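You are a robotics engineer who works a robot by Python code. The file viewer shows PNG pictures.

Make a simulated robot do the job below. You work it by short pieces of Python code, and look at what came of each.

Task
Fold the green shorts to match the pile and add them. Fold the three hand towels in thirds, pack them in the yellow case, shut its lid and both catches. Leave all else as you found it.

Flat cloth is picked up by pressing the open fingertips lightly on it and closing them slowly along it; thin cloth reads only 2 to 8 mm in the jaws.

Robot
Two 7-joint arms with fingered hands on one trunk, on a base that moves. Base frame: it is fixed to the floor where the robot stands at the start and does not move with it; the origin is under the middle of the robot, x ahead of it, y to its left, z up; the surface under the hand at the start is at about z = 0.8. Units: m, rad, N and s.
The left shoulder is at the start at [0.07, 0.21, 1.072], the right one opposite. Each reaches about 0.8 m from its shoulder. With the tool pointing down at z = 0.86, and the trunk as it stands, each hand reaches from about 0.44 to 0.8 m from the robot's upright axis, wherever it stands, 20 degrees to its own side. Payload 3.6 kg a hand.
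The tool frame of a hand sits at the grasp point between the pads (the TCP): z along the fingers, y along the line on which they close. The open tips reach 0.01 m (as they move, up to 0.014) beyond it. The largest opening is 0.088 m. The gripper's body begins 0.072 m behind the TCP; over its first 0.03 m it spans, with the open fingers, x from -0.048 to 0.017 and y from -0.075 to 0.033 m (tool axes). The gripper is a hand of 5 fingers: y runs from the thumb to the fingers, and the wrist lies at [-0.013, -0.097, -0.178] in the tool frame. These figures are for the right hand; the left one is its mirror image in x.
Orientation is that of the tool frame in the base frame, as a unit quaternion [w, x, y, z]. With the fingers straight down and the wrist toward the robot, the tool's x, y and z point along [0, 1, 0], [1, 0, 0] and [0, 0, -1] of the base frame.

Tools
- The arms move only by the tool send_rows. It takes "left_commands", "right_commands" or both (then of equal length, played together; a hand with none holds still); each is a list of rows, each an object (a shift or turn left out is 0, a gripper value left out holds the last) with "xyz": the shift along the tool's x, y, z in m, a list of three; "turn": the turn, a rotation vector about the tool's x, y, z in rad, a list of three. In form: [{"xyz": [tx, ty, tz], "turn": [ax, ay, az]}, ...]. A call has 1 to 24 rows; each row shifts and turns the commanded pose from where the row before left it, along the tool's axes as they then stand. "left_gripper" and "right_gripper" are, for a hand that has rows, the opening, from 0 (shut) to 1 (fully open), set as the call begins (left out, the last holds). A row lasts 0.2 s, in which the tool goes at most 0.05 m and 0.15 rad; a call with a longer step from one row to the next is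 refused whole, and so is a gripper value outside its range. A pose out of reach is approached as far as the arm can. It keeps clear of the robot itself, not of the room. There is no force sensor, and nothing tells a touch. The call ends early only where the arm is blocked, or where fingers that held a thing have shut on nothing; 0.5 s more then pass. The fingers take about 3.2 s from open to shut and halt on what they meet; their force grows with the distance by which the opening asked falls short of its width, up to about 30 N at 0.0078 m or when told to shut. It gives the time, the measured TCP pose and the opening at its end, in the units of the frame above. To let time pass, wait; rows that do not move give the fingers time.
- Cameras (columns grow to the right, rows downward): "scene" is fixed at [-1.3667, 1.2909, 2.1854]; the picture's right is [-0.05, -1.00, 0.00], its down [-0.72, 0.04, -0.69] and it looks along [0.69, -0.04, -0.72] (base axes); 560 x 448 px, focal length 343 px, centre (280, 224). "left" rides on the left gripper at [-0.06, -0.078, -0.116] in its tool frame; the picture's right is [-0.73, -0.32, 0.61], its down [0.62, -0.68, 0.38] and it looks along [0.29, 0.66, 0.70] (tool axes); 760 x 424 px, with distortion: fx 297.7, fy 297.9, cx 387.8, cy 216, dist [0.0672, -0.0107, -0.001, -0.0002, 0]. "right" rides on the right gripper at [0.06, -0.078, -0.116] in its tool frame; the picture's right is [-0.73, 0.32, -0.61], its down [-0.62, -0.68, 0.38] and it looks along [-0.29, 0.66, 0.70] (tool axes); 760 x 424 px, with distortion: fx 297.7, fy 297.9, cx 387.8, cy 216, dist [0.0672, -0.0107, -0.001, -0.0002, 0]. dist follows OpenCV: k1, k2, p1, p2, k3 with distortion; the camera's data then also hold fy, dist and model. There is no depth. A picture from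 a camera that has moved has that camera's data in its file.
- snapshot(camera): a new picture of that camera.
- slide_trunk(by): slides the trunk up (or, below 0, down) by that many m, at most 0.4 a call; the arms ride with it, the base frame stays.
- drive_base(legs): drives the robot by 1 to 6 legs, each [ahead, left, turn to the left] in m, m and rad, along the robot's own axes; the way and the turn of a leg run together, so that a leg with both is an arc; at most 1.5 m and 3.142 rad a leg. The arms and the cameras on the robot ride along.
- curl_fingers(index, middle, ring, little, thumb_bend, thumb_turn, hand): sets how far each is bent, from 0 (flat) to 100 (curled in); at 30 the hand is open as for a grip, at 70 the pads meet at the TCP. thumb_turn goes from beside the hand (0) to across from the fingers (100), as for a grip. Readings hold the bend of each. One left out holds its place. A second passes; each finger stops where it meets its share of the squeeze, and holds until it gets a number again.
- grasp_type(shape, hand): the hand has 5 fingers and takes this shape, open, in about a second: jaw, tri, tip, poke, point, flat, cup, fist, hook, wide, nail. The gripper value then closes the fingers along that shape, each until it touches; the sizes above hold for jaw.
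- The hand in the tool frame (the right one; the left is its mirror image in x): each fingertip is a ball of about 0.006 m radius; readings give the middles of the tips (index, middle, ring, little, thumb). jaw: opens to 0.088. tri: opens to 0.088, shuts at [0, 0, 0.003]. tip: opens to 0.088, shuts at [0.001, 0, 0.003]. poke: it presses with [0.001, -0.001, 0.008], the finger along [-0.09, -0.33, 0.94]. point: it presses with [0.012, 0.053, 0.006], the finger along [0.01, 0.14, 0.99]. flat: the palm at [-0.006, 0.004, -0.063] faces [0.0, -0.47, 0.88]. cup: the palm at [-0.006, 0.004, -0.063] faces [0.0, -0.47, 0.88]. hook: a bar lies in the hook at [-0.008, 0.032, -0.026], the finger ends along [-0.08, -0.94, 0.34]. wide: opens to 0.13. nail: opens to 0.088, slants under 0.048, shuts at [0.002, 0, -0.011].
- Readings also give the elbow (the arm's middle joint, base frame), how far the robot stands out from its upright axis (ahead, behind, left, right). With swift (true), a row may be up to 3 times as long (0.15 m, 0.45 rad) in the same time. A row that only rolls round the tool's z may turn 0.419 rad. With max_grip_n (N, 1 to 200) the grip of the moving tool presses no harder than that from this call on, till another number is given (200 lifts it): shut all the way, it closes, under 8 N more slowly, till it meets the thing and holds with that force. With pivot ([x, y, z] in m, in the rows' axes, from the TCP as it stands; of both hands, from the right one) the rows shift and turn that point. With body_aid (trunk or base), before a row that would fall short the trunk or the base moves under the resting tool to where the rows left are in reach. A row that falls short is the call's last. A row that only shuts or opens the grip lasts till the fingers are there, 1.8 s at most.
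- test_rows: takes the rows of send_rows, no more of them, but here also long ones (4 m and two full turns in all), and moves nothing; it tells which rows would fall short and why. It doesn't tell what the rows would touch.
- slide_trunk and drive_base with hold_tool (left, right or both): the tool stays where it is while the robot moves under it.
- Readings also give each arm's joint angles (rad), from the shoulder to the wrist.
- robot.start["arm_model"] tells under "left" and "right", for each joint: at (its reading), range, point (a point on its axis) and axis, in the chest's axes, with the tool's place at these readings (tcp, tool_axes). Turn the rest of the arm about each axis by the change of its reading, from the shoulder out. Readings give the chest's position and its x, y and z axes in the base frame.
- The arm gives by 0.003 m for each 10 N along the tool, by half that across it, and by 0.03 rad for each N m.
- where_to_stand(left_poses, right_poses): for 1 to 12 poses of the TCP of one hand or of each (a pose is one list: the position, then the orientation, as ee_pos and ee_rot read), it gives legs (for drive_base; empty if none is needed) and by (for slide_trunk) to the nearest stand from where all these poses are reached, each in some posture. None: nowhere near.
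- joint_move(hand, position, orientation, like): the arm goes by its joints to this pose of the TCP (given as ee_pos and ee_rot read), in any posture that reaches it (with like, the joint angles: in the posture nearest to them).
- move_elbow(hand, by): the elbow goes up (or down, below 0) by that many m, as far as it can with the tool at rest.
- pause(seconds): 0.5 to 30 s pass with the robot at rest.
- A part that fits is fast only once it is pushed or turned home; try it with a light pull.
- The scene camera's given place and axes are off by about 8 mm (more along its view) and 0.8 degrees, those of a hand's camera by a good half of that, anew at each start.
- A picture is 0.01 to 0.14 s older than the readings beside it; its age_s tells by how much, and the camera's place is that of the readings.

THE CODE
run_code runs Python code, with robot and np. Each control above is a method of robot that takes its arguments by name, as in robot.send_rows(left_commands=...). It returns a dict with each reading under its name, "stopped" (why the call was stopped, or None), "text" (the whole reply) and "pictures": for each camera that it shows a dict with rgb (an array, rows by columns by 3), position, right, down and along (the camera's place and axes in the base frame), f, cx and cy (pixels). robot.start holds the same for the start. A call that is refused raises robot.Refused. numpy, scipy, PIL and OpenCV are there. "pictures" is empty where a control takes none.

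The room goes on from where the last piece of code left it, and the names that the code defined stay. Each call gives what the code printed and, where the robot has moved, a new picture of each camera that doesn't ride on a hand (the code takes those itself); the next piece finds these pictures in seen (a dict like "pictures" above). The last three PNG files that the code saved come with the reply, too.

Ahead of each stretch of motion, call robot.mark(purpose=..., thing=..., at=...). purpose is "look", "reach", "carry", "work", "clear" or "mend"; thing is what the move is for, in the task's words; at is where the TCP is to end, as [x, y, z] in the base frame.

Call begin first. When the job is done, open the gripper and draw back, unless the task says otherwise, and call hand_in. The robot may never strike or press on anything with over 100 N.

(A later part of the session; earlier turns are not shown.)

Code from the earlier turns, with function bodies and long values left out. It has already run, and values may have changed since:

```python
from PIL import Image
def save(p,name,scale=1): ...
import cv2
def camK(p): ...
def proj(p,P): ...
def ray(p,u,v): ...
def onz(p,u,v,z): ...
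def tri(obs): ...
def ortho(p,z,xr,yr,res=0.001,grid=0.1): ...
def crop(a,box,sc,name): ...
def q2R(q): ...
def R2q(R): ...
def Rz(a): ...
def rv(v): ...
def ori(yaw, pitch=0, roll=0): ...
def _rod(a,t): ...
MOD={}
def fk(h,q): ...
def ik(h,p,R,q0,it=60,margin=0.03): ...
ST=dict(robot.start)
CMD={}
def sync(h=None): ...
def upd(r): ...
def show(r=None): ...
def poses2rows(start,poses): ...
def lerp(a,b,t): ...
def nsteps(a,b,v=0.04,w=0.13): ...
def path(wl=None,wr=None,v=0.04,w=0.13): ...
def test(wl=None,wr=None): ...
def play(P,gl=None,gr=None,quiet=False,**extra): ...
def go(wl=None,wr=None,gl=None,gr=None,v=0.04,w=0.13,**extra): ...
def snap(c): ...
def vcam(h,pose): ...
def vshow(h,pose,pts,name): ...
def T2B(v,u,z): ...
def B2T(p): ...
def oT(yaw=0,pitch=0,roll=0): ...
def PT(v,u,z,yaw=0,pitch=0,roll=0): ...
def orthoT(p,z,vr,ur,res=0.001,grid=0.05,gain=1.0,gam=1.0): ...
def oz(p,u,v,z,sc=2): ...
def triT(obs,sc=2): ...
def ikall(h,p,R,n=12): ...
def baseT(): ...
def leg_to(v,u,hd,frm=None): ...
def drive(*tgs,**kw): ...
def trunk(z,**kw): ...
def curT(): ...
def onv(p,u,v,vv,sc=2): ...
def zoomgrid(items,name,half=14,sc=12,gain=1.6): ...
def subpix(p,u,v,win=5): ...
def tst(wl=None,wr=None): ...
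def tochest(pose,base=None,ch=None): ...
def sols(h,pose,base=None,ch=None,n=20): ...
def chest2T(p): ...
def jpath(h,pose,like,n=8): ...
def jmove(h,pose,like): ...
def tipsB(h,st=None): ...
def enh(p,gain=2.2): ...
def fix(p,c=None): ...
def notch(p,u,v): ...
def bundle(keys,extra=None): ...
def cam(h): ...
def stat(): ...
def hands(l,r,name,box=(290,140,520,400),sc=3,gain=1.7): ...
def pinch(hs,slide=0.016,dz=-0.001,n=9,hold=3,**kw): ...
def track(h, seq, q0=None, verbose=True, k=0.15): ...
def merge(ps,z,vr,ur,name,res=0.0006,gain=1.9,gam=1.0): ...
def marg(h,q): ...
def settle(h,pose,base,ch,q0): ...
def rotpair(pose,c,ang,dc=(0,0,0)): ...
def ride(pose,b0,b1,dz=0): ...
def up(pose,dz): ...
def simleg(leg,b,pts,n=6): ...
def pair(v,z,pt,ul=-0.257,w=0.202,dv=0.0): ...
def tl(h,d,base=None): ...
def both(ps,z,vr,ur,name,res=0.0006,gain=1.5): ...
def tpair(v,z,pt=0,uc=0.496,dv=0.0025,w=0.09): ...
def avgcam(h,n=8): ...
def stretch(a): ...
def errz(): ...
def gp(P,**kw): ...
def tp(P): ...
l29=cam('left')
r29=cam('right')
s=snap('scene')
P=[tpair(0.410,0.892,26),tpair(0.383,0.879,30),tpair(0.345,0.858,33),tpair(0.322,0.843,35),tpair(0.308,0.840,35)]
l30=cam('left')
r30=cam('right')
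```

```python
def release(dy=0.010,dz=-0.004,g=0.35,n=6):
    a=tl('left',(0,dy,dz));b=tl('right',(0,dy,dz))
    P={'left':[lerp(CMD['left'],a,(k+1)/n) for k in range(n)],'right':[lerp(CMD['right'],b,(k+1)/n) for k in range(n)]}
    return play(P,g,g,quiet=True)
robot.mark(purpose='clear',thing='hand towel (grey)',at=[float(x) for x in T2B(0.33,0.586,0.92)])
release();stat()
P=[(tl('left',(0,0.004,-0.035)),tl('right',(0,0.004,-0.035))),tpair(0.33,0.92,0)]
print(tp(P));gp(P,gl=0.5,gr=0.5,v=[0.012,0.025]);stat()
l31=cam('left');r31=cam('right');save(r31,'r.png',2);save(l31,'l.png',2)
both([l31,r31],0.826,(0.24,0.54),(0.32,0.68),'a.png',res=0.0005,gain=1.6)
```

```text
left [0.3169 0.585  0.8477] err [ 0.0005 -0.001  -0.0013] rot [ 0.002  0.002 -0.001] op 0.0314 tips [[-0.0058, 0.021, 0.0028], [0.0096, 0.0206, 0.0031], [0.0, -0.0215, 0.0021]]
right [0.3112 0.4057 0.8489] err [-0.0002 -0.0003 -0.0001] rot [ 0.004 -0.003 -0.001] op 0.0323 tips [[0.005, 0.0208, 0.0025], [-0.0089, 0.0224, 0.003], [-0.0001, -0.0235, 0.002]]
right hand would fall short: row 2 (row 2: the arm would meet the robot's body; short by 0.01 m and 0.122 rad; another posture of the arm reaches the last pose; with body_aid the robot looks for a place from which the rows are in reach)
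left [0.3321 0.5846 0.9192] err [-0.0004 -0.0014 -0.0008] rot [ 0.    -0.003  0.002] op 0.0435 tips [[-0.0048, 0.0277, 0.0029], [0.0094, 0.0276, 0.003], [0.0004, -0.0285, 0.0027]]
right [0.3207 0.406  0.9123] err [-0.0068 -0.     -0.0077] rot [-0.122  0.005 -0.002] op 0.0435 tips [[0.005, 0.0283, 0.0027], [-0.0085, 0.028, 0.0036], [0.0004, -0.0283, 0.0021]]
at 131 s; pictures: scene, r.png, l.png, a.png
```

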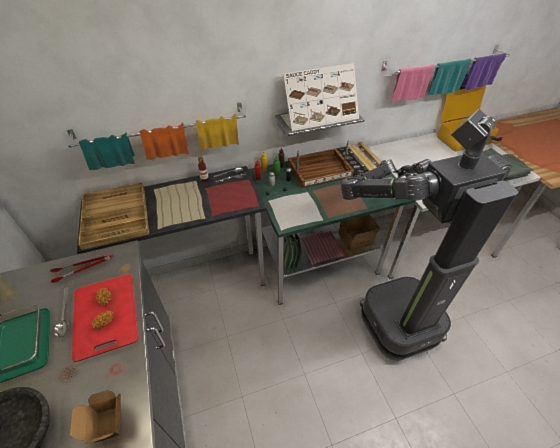

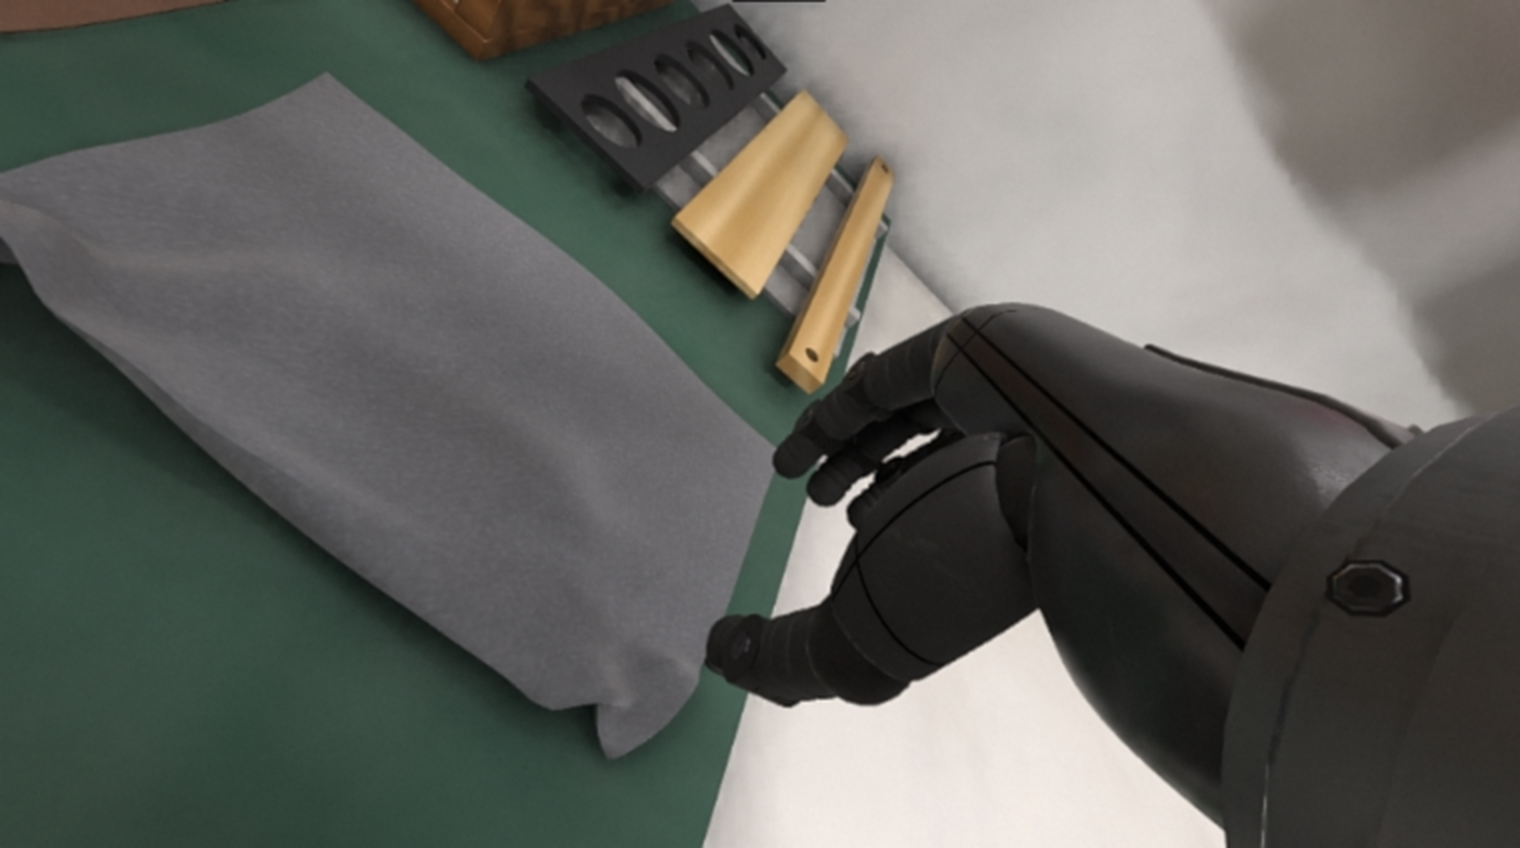

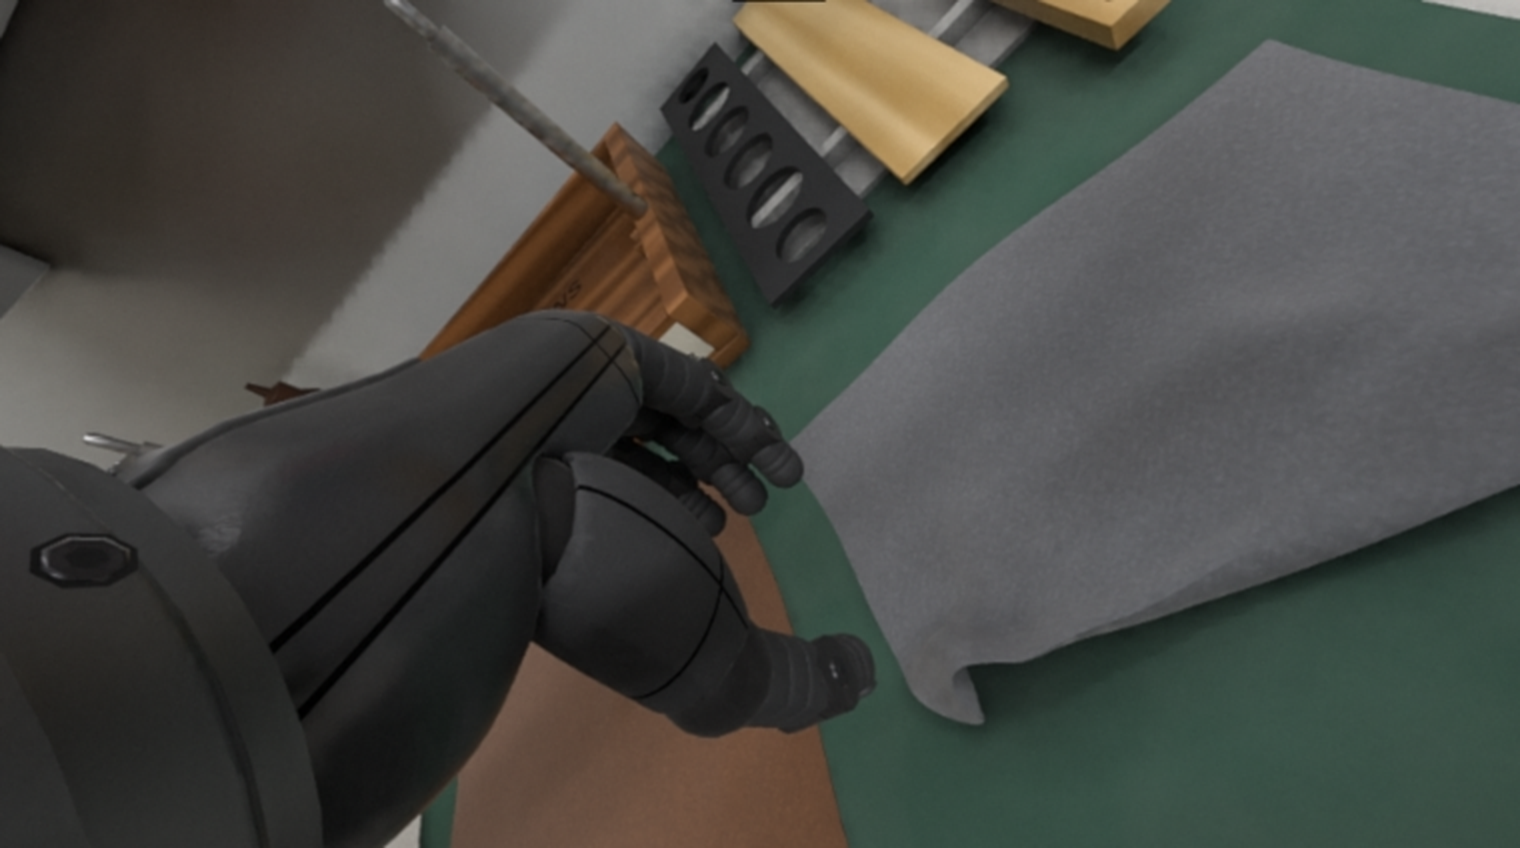

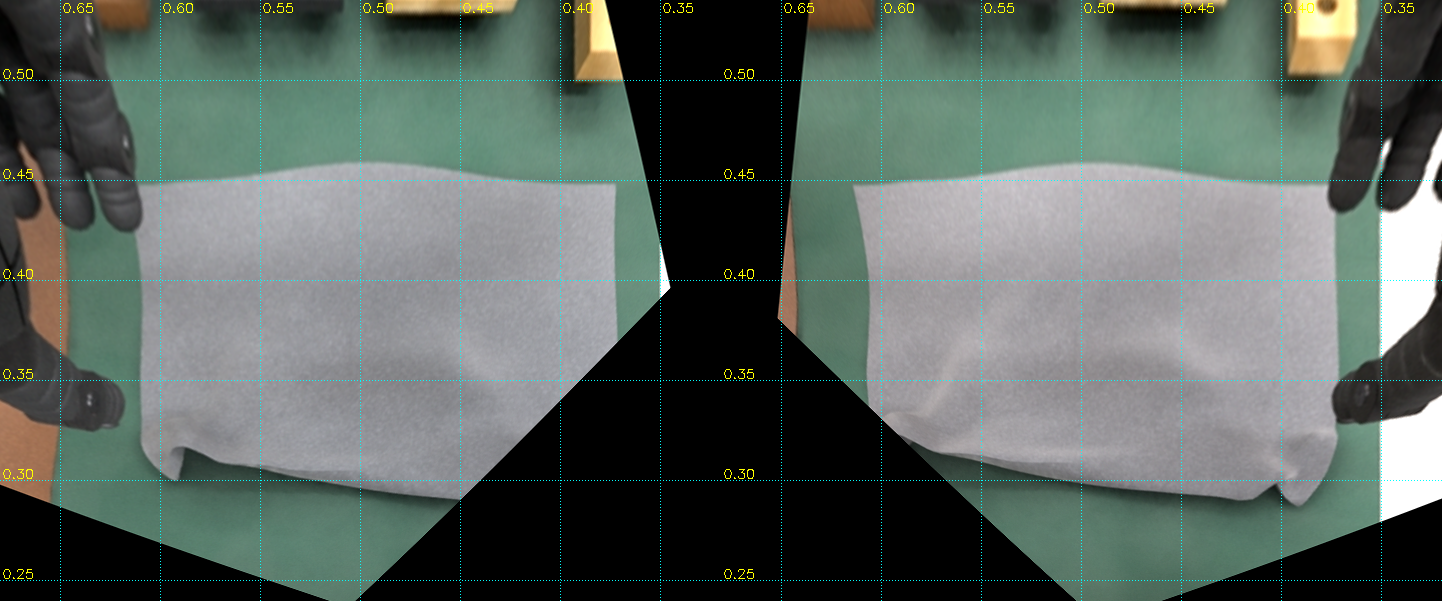

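```python
sync('right');print(ST['left_joint angles'],ST['right_joint angles'])
la=avgcam('left');ra=avgcam('right')
def shade(p,z,vr,ur,res=0.0005):
    A=orthoT(p,z,vr,ur,res,grid=0).astype(float).mean(2)
    g=cv2.GaussianBlur(A,(0,0),4);m=np.median(g[A.shape[0]//3:2*A.shape[0]//3,A.shape[1]//3:2*A.shape[1]//3])
    o=np.clip(128+(g-m)*7,0,255).astype(np.uint8);o=np.dstack([o]*3).copy()
    for gx in np.arange(np.ceil(vr[0]/0.05)*0.05,vr[1],0.05):
        i=int((vr[1]-gx)/res);o[i:i+1,::6]=(0,255,255);cv2.putText(o,'%.2f'%gx,(2,i-2),0,0.45,(255,255,0),1)
    for gy in np.arange(np.ceil(ur[0]/0.05)*0.05,ur[1],0.05):
        j=int((ur[1]-gy)/res);o[::6,j:j+1]=(0,255,255);cv2.putText(o,'%.2f'%gy,(j+2,12),0,0.45,(255,255,0),1)
    return o
Image.fromarray(np.hstack([shade(p,0.826,(0.26,0.48),(0.34,0.66)) for p in(la,ra)])).save('a.png')
crop(enh(la,2.0),(410,260,620,380),6,'b.png');crop(enh(ra,2.0),(0,60,200,260),5,'c.png')
```

```text
[1.025, 0.716, -1.421, 2.044, 0.482, -1.398, 1.36] [0.035, -0.155, -0.319, 2.087, -0.323, -1.408, 0.195]
at 131 s; pictures: a.png, b.png, c.png
```

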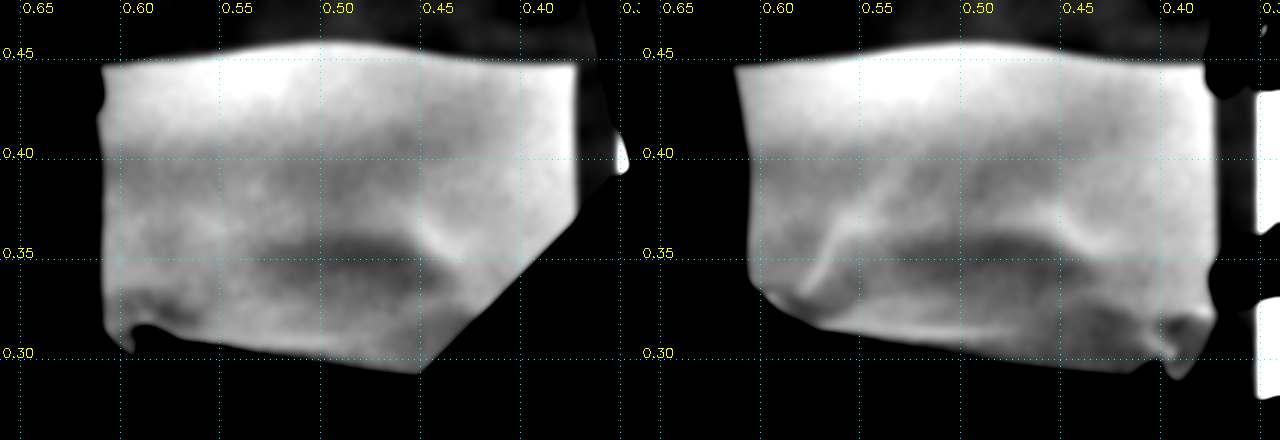

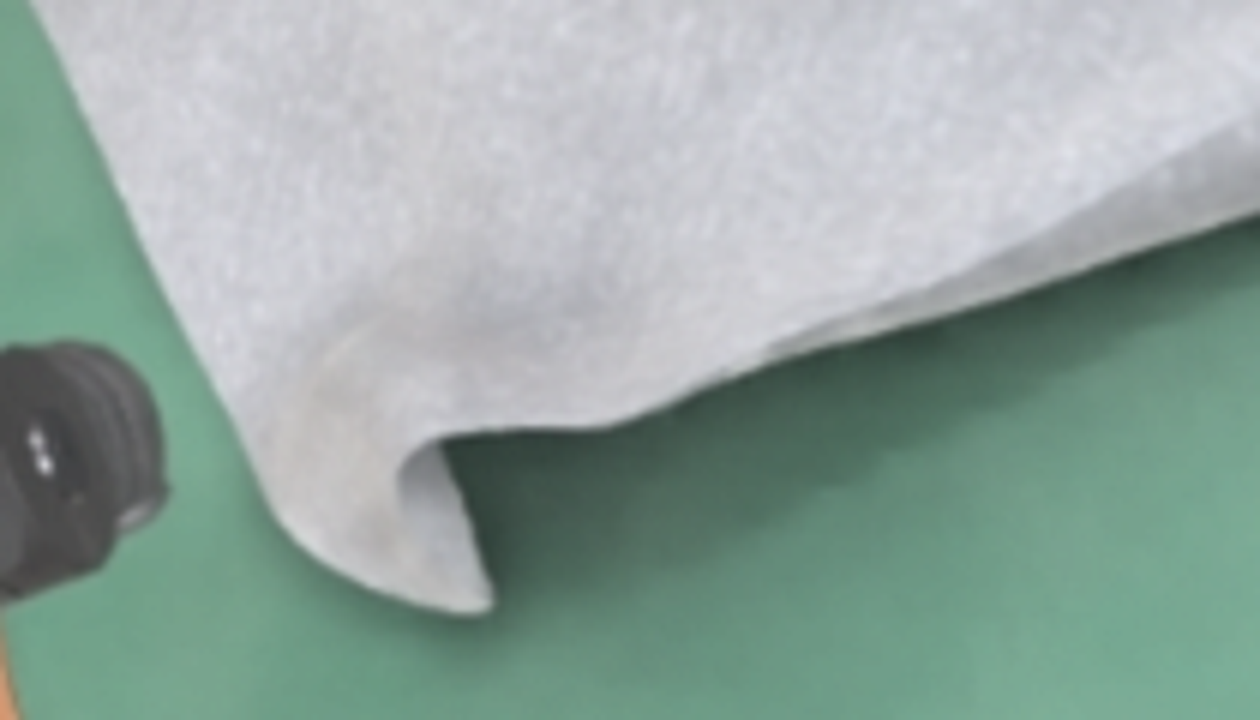

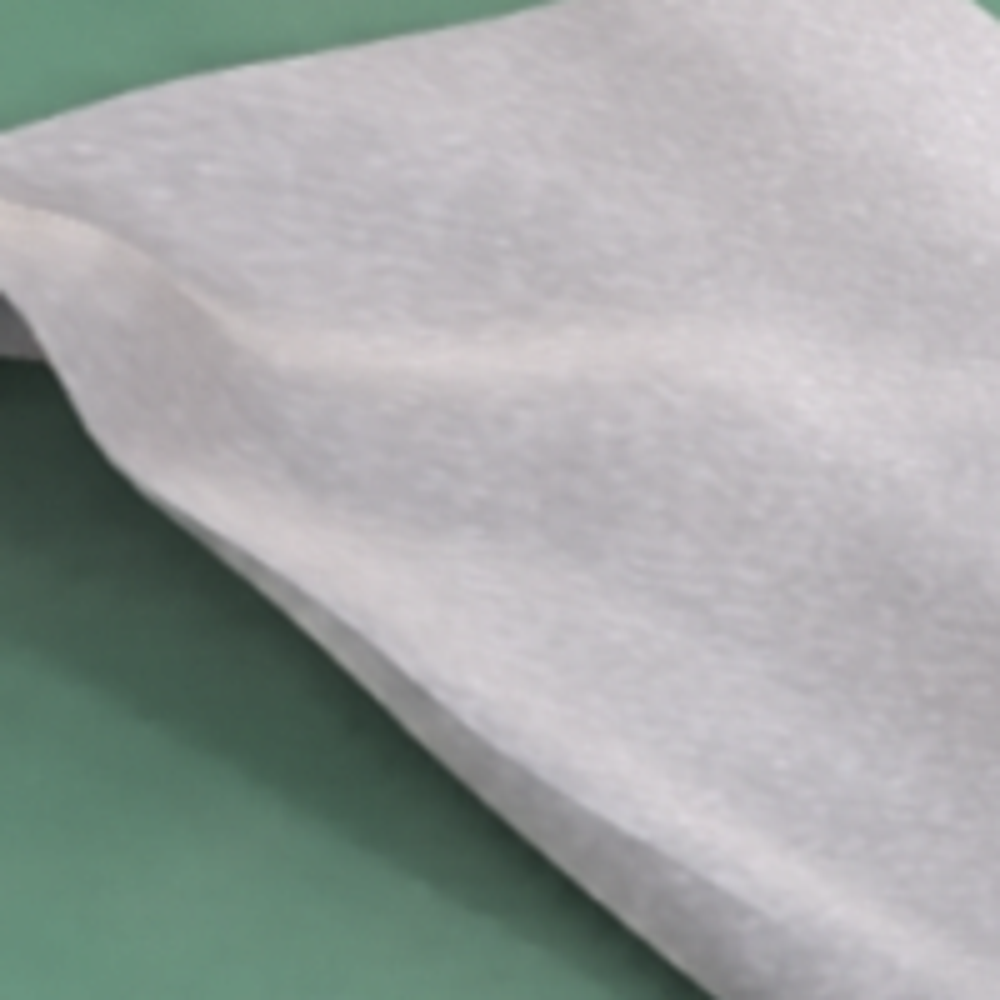

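```python
print('fold edge',triT([(l31,1025,660),(r31,45,303)]),triT([(l31,1200,575),(r31,205,430)]))
def swivel(h,pose,q0,base=None,ch=None):
    m=MOD[h];p,R=tochest(pose,base,ch);rg=m['rg'].copy();m['rg']=np.array([[-9,9]]*7,float)
    q,e=ik(h,p,R,q0,it=200);out=[]
    for i in range(36):
        pp,RR,P,A=fk(h,q);J=np.vstack([np.cross(A,pp-P).T,0.25*A.T]);nv=np.linalg.svd(J)[2][-1]
        if nv[2]>0:nv=-nv
        if i%4==0:out.append((np.round(q,2),np.round(P[3],2)))
        q,e=ik(h,p,R,q+0.1*nv,it=20)
    m['rg']=rg
    for o in out:print(*o)
for z in(0.87,0.845):
    print(z);swivel('right',tpair(0.372,z)[1],ST['right_joint angles'])
```

```text
fold edge (array([0.3058, 0.5652, 0.8427]), [0.0013, 0.0013]) (array([0.2934, 0.5169, 0.8662]), [0.0027, 0.0027])
0.87
[ 0.21 -0.18 -0.24  1.76 -0.26 -1.37  0.2 ] [ 0.16 -0.15 -0.29]
[ 0.28  0.03 -0.43  1.76 -0.12 -1.42  0.43] [ 0.18 -0.21 -0.29]
[ 0.39  0.22 -0.63  1.76  0.02 -1.43  0.65] [ 0.21 -0.26 -0.27]
[ 0.54  0.37 -0.85  1.76  0.16 -1.41  0.87] [ 0.23 -0.3  -0.24]
[ 0.71  0.48 -1.09  1.76  0.28 -1.37  1.07] [ 0.26 -0.33 -0.21]
[ 0.91  0.54 -1.35  1.76  0.39 -1.3   1.26] [ 0.29 -0.35 -0.17]
[ 1.12  0.56 -1.62  1.76  0.48 -1.23  1.44] [ 0.32 -0.35 -0.12]
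[ 1.32  0.53 -1.88  1.76  0.56 -1.13  1.61] [ 0.34 -0.34 -0.08]
[ 1.52  0.45 -2.14  1.76  0.62 -1.02  1.8 ] [ 0.35 -0.32 -0.03]
0.845
[ 0.19 -0.16 -0.24  1.71 -0.26 -1.3   0.22] [ 0.15 -0.15 -0.29]
[ 0.26  0.04 -0.44  1.71 -0.13 -1.34  0.45] [ 0.17 -0.21 -0.29]
[ 0.37  0.22 -0.65  1.71  0.01 -1.35  0.68] [ 0.2  -0.26 -0.27]
[ 0.52  0.37 -0.88  1.71  0.13 -1.34  0.89] [ 0.23 -0.3  -0.25]
[ 0.69  0.47 -1.13  1.71  0.25 -1.3   1.1 ] [ 0.26 -0.33 -0.21]
[ 0.89  0.53 -1.39  1.71  0.35 -1.24  1.28] [ 0.29 -0.34 -0.17]
[ 1.09  0.54 -1.66  1.71  0.44 -1.17  1.47] [ 0.31 -0.34 -0.13]
[ 1.29  0.5  -1.92  1.71  0.52 -1.09  1.65] [ 0.34 -0.33 -0.09]
[ 1.48  0.41 -2.18  1.71  0.58 -0.98  1.85] [ 0.36 -0.31 -0.04]
at 131 s; pictures: none, as the robot has not moved
```

```python
robot.mark(purpose='reach',thing='hand towel (grey)',at=[float(x) for x in T2B(0.370,0.58,0.83)])
def t2(v,z,pt=0): return tpair(v,z,pt,uc=0.491,dv=0.0,w=0.089)
P=[t2(0.370,0.89,2),t2(0.370,0.855,0)]
print(tp(P));gp(P,gl=0.6,gr=0.6,v=0.025);stat();print(ST['right_joint angles'])
r=upd(robot.move_elbow(hand='right',by=0.15));print(r['stopped'],r['right_joint angles'],r['right_elbow']);stat()
```

```text
every row is in reach
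left [0.3702 0.5793 0.8541] err [ 0.0002 -0.0007 -0.0009] rot [0.003 0.    0.002] op 0.0518 tips [[-0.0049, 0.0318, 0.0028], [0.0087, 0.0321, 0.0027], [-0.0005, -0.0333, 0.002]]
right [0.3696 0.4018 0.8549] err [-0.0004 -0.0002 -0.0001] rot [ 0.003 -0.002  0.002] op 0.0518 tips [[0.0051, 0.0315, 0.0015], [-0.0097, 0.0333, 0.0029], [0.0002, -0.0328, 0.0018]]
[0.232, -0.024, -0.354, 1.744, -0.166, -1.363, 0.351]
None [1.011, 0.565, -1.524, 1.745, 0.415, -1.229, 1.377] [0.105, 0.166, 1.096]
left [0.3699 0.5784 0.8546] err [-0.0001 -0.0016 -0.0004] rot [0.003 0.    0.002] op 0.0518 tips [[-0.0049, 0.0318, 0.0028], [0.0087, 0.0321, 0.0027], [-0.0005, -0.0333, 0.002]]
right [0.3699 0.4008 0.855 ] err [-0.0001 -0.0012  0.    ] rot [ 0.002 -0.004  0.004] op 0.0522 tips [[0.0051, 0.0315, 0.0015], [-0.0097, 0.0333, 0.0029], [0.0002, -0.0328, 0.0018]]
at 135 s; pictures: scene
```

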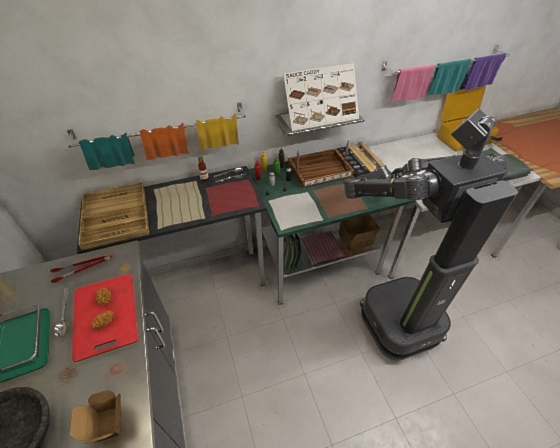

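```python
gp([t2(0.370,0.838),t2(0.370,0.829)],v=[0.01,0.004]);stat()
pinch(['left','right'],slide=0.004,dz=0,n=10,hold=4,max_grip_n=8);stat()
l32=cam('left');r32=cam('right');save(l32,'l.png',2);save(r32,'r.png',2)
```

```text
left [0.37   0.5791 0.83  ] err [ 0.     -0.0009  0.001 ] rot [0.003 0.    0.002] op 0.0522 tips [[-0.0049, 0.0318, 0.0028], [0.0087, 0.0321, 0.0027], [-0.0005, -0.0333, 0.002]]
right [0.3694 0.4016 0.8302] err [-0.0006 -0.0004  0.0012] rot [ 0.    -0.003  0.002] op 0.0522 tips [[0.0051, 0.0315, 0.0015], [-0.0097, 0.0333, 0.0029], [0.0002, -0.0328, 0.0018]]
left [0.3681 0.5783 0.8317] err [ 0.0021 -0.0017  0.0027] rot [-0.006 -0.001  0.002] op 0.0 tips [[-0.0049, 0.0183, 0.0024], [0.0092, 0.0091, 0.0054], [-0.0031, 0.0028, 0.0017]]
right [0.3668 0.4017 0.8312] err [ 0.0008 -0.0003  0.0022] rot [ 0.    -0.003  0.004] op 0.0 tips [[0.0044, 0.0018, 0.003], [-0.0102, -0.0002, 0.004], [-0.0011, -0.0084, 0.0035]]
at 143 s; pictures: scene, l.png, r.png
```

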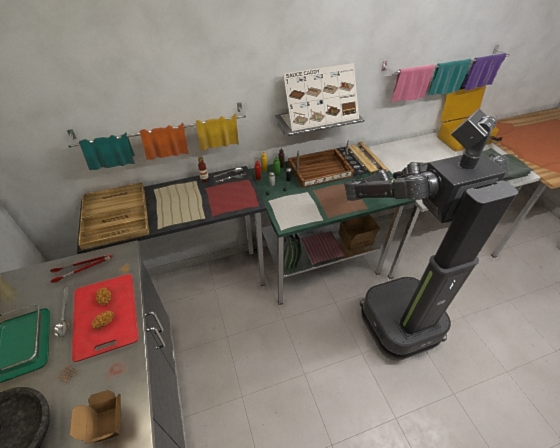

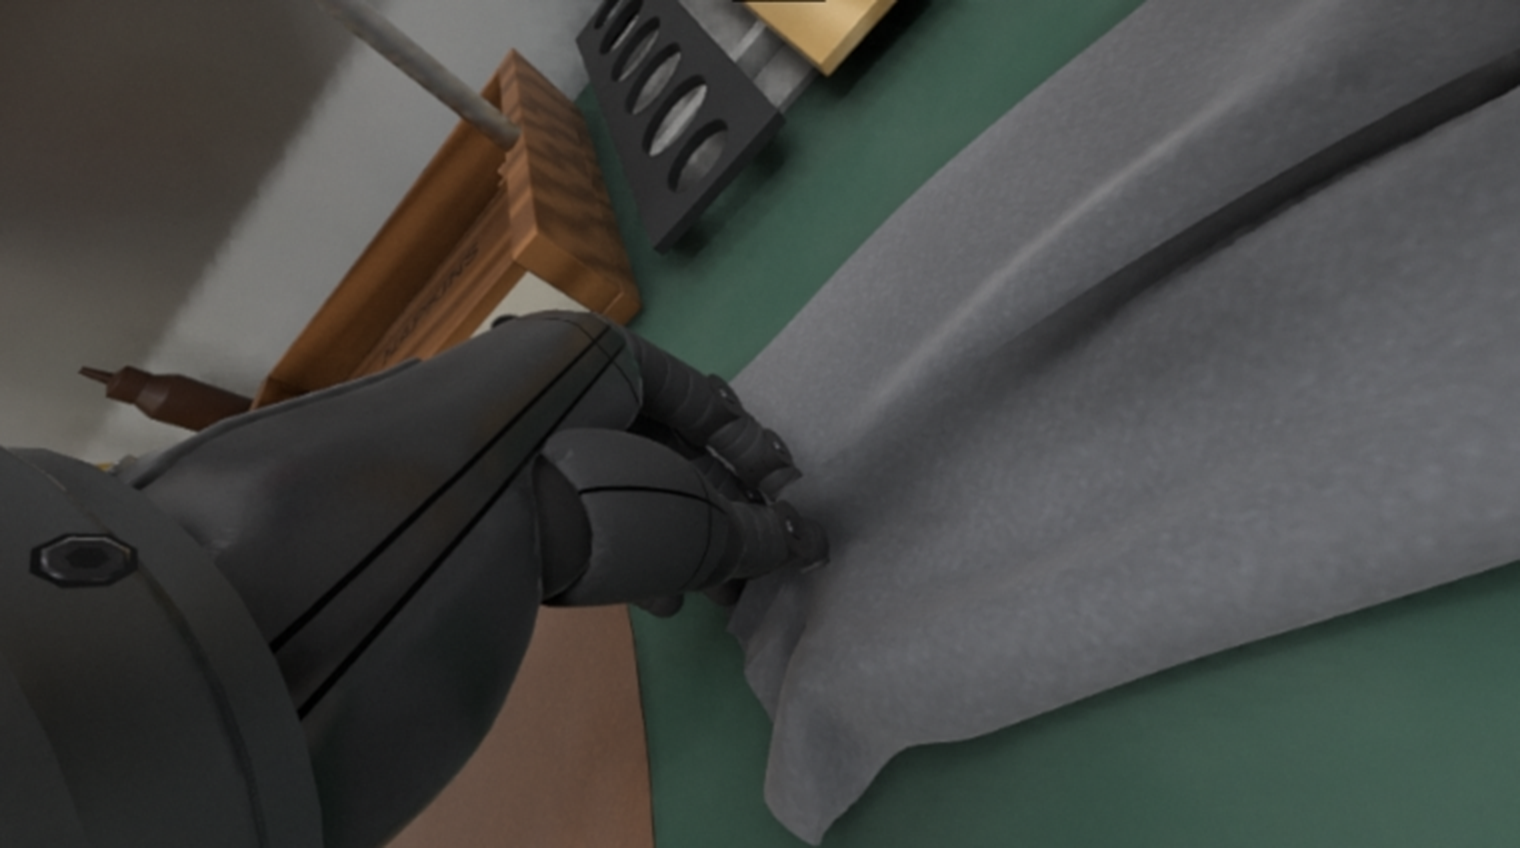

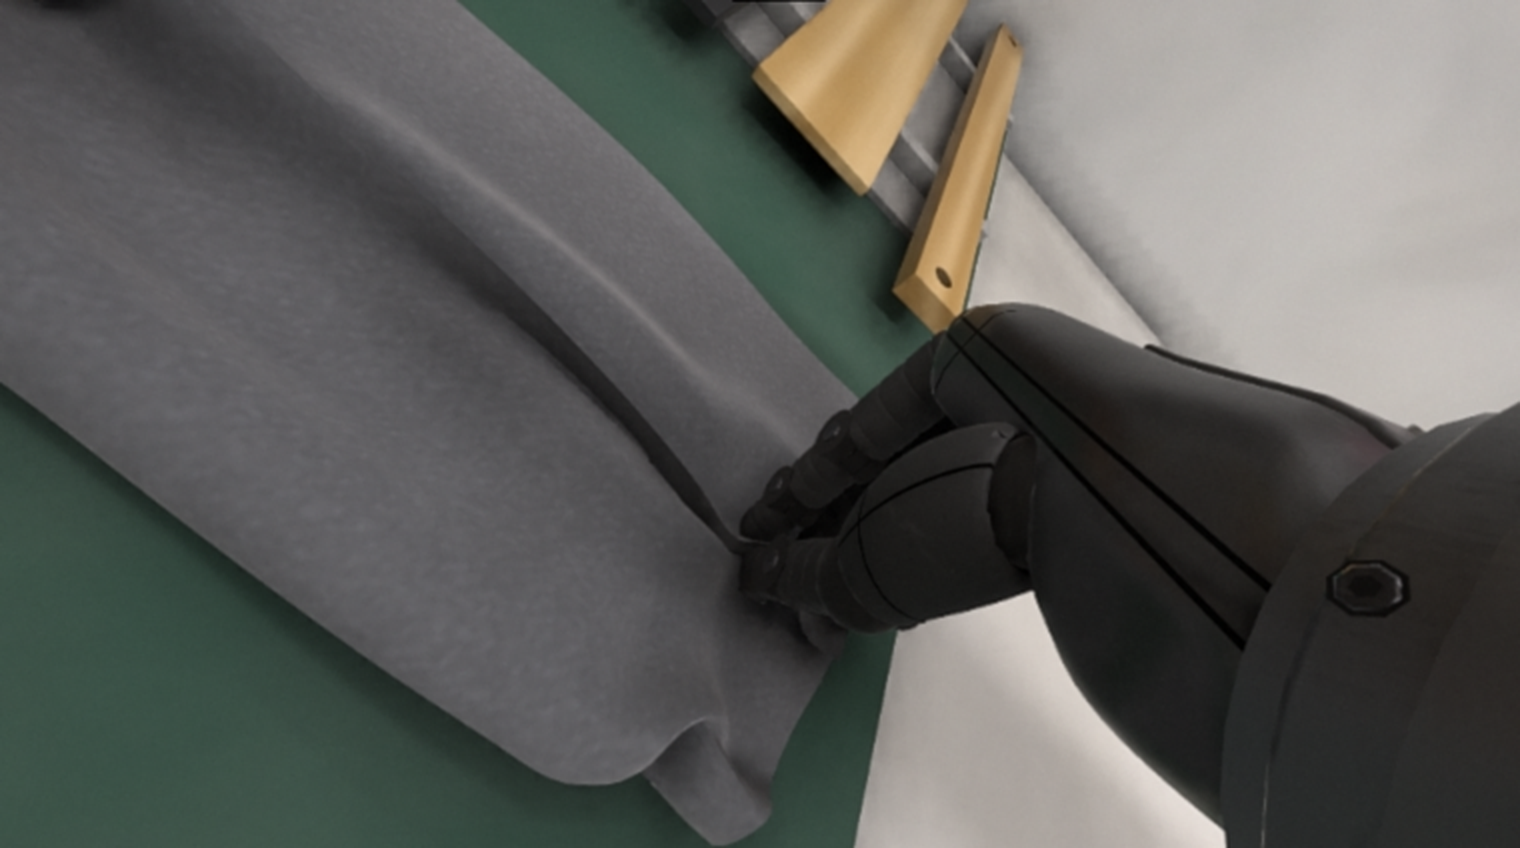

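```python
both([l32,r32],0.826,(0.24,0.54),(0.32,0.68),'a.png',res=0.0005,gain=1.6)
hands(l32,r32,'b.png',box=(330,200,470,350),sc=5,gain=2.2)
```

```text
at 143 s; pictures: a.png, b.png
```

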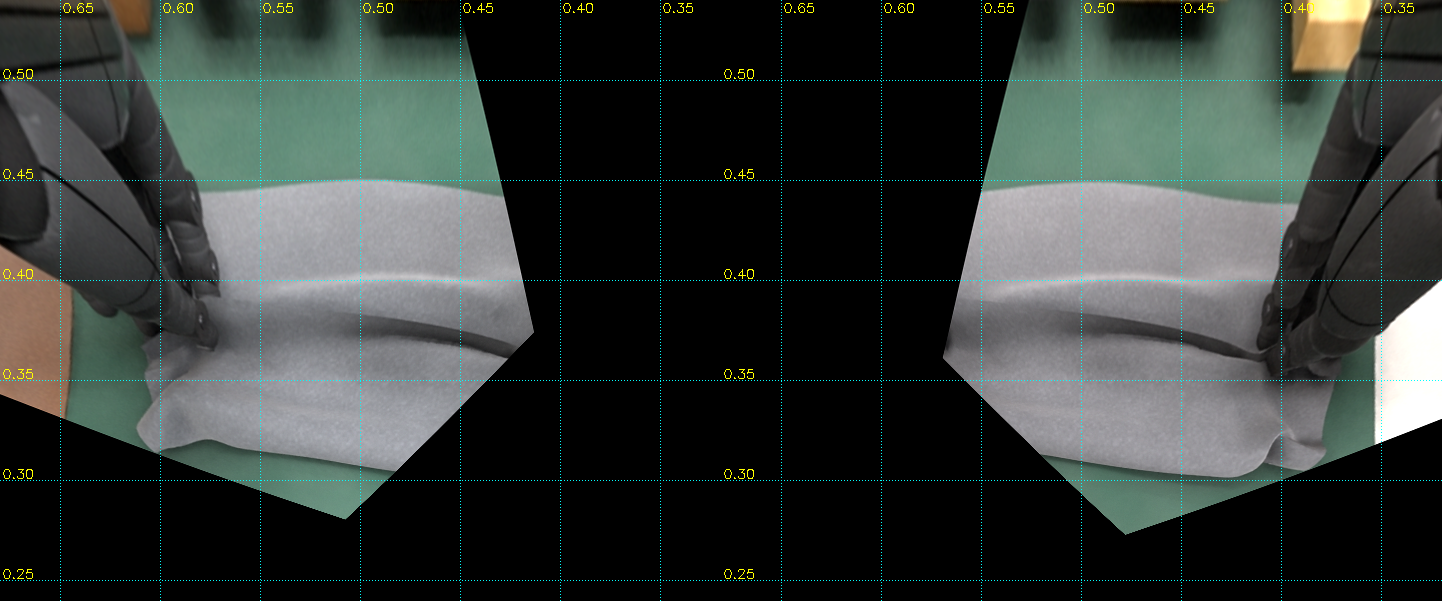

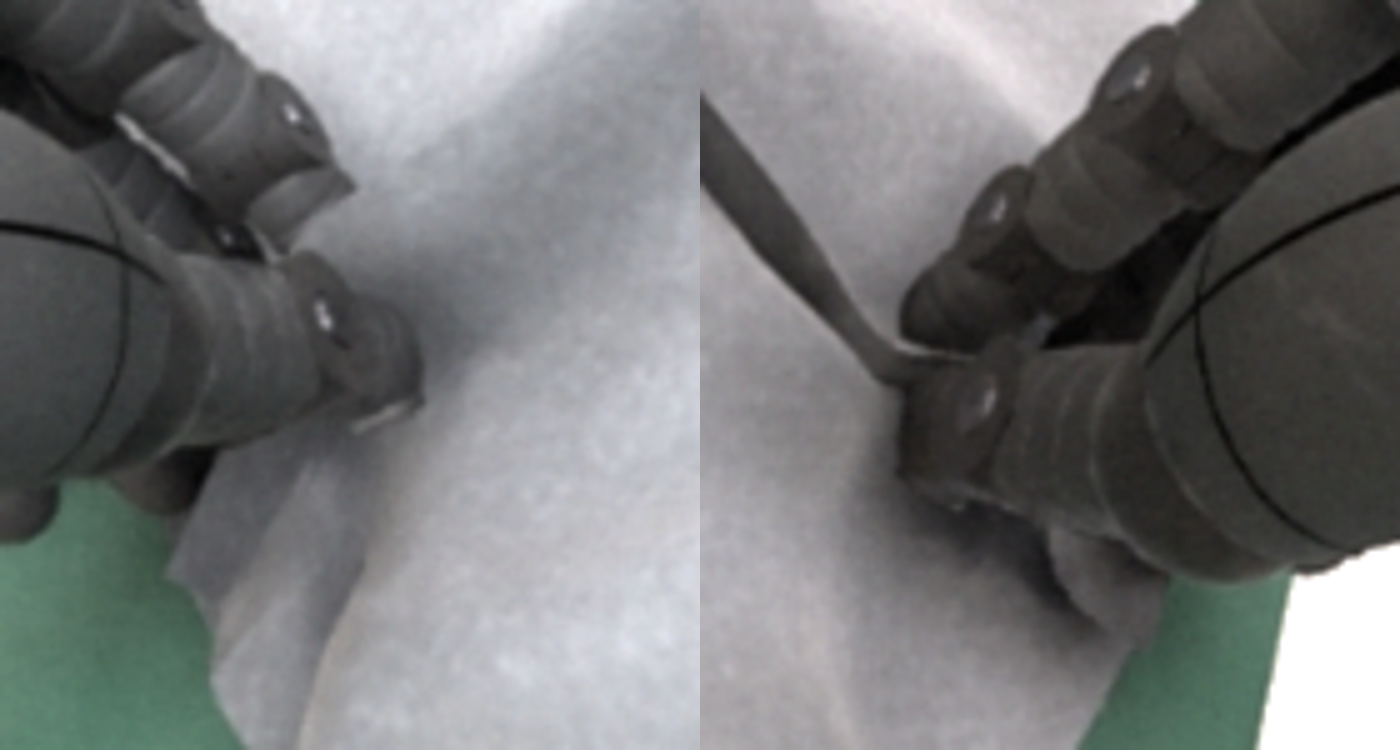

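```python
robot.mark(purpose='work',thing='hand towel (grey)',at=[float(x) for x in T2B(0.37,0.58,0.93)])
gp([t2(0.366,0.85),t2(0.368,0.925)],v=[0.007,0.015]);stat()
l33=cam('left');r33=cam('right');save(l33,'l.png',2);save(r33,'r.png',2)
```

```text
left [0.3682 0.5788 0.9249] err [ 0.0002 -0.0012 -0.0001] rot [ 0.  0. -0.] op 0.0 tips [[-0.0046, 0.0172, 0.0039], [0.009, 0.0081, 0.0041], [-0.0031, 0.0028, 0.0017]]
right [0.3677 0.4014 0.9249] err [-0.0003 -0.0006 -0.0001] rot [ 0.    -0.003  0.004] op 0.0 tips [[0.0044, 0.0018, 0.003], [-0.0102, -0.0002, 0.004], [-0.0011, -0.0084, 0.0035]]
at 146 s; pictures: scene, l.png, r.png
```

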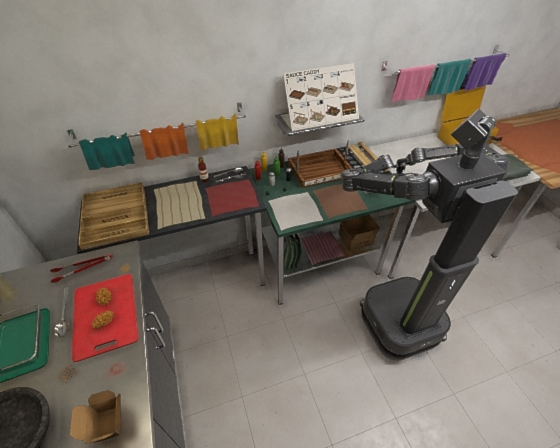

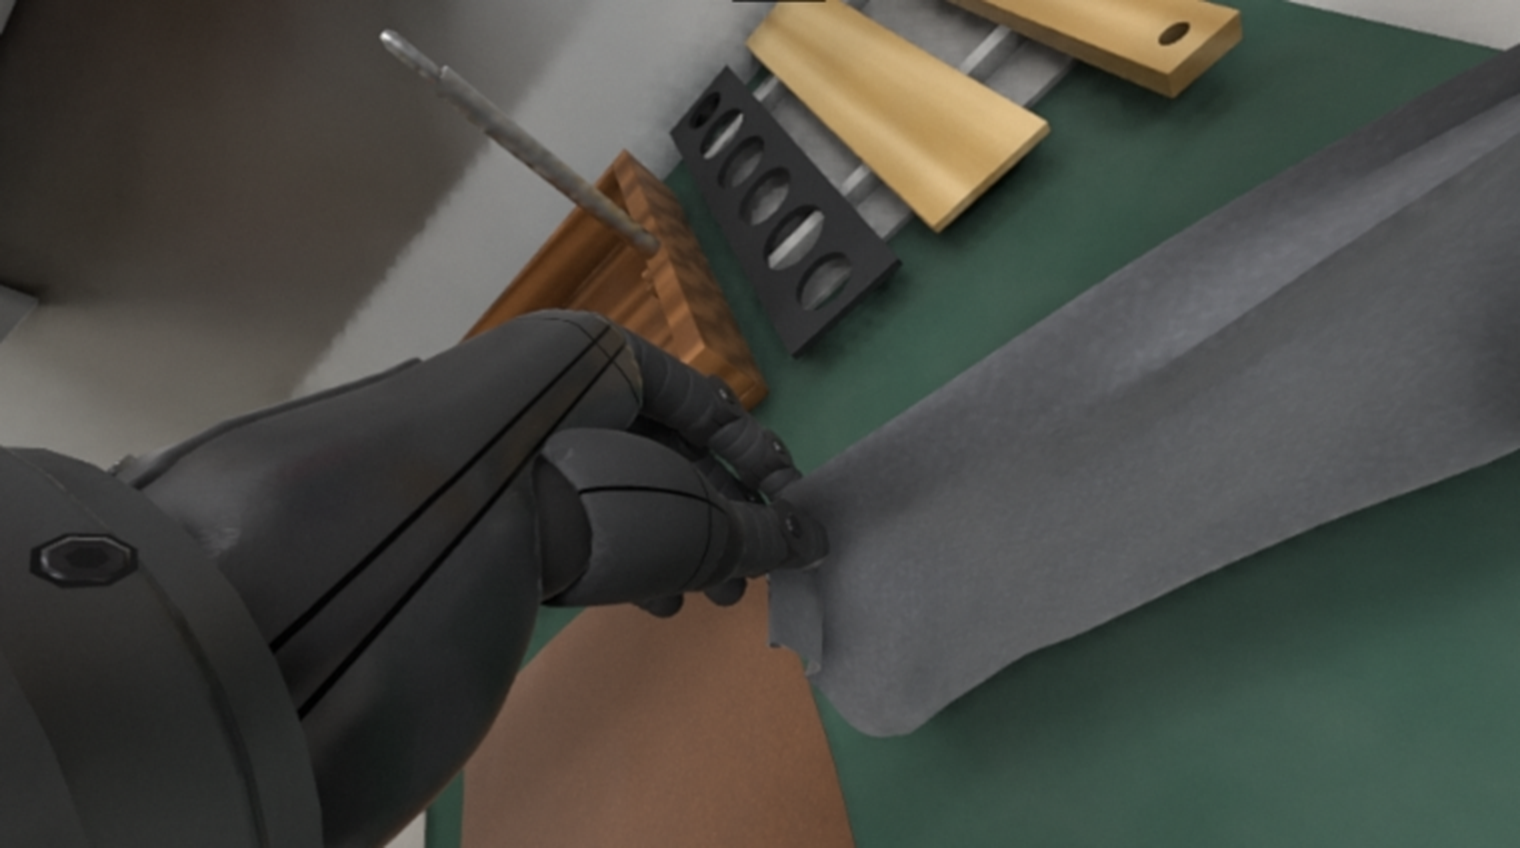

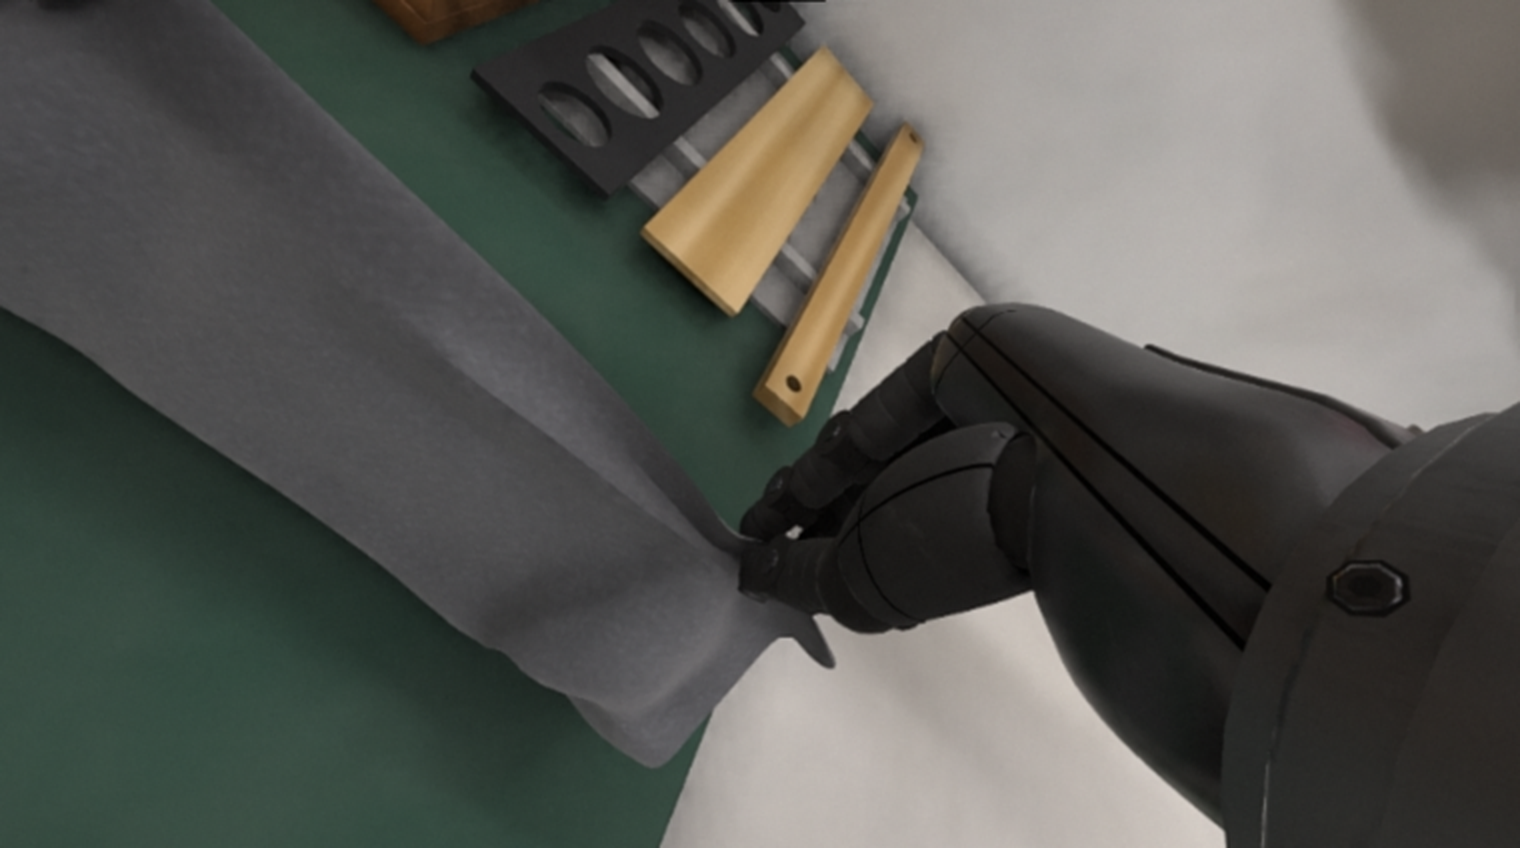

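```python
robot.mark(purpose='carry',thing='hand towel (grey)',at=[float(x) for x in T2B(0.675,-0.292,0.83)])
P=[t2(0.385,0.97,8),t2(0.42,1.025,15)]
t=tp(P);print(t)
if 'short' not in t: gp(P,v=0.02)
stat();print(ST['left_joint angles'],ST['right_joint angles'])
l34=cam('left');r34=cam('right');save(l34,'l.png',2);save(r34,'r.png',2)
s=snap('scene');crop(s['rgb'],(330,130,430,210),9,'a.png')
```

```text
every row is in reach
left [0.4208 0.5786 1.0252] err [ 0.0008 -0.0014  0.0002] rot [-0.  0.  0.] op 0.0 tips [[-0.0046, 0.0172, 0.0039], [0.009, 0.0081, 0.0041], [-0.0037, 0.0025, 0.002]]
right [0.42   0.402  1.0245] err [-0.     -0.     -0.0005] rot [ 0.002 -0.007  0.002] op 0.0 tips [[0.0044, 0.0018, 0.003], [-0.0102, -0.0002, 0.004], [-0.0011, -0.0084, 0.0035]]
[1.365, 0.677, -1.541, 1.951, 0.489, -1.319, 1.414] [1.47, 0.614, -1.669, 1.929, 0.522, -1.309, 1.508]
at 149 s; pictures: scene, l.png, r.png, a.png
```

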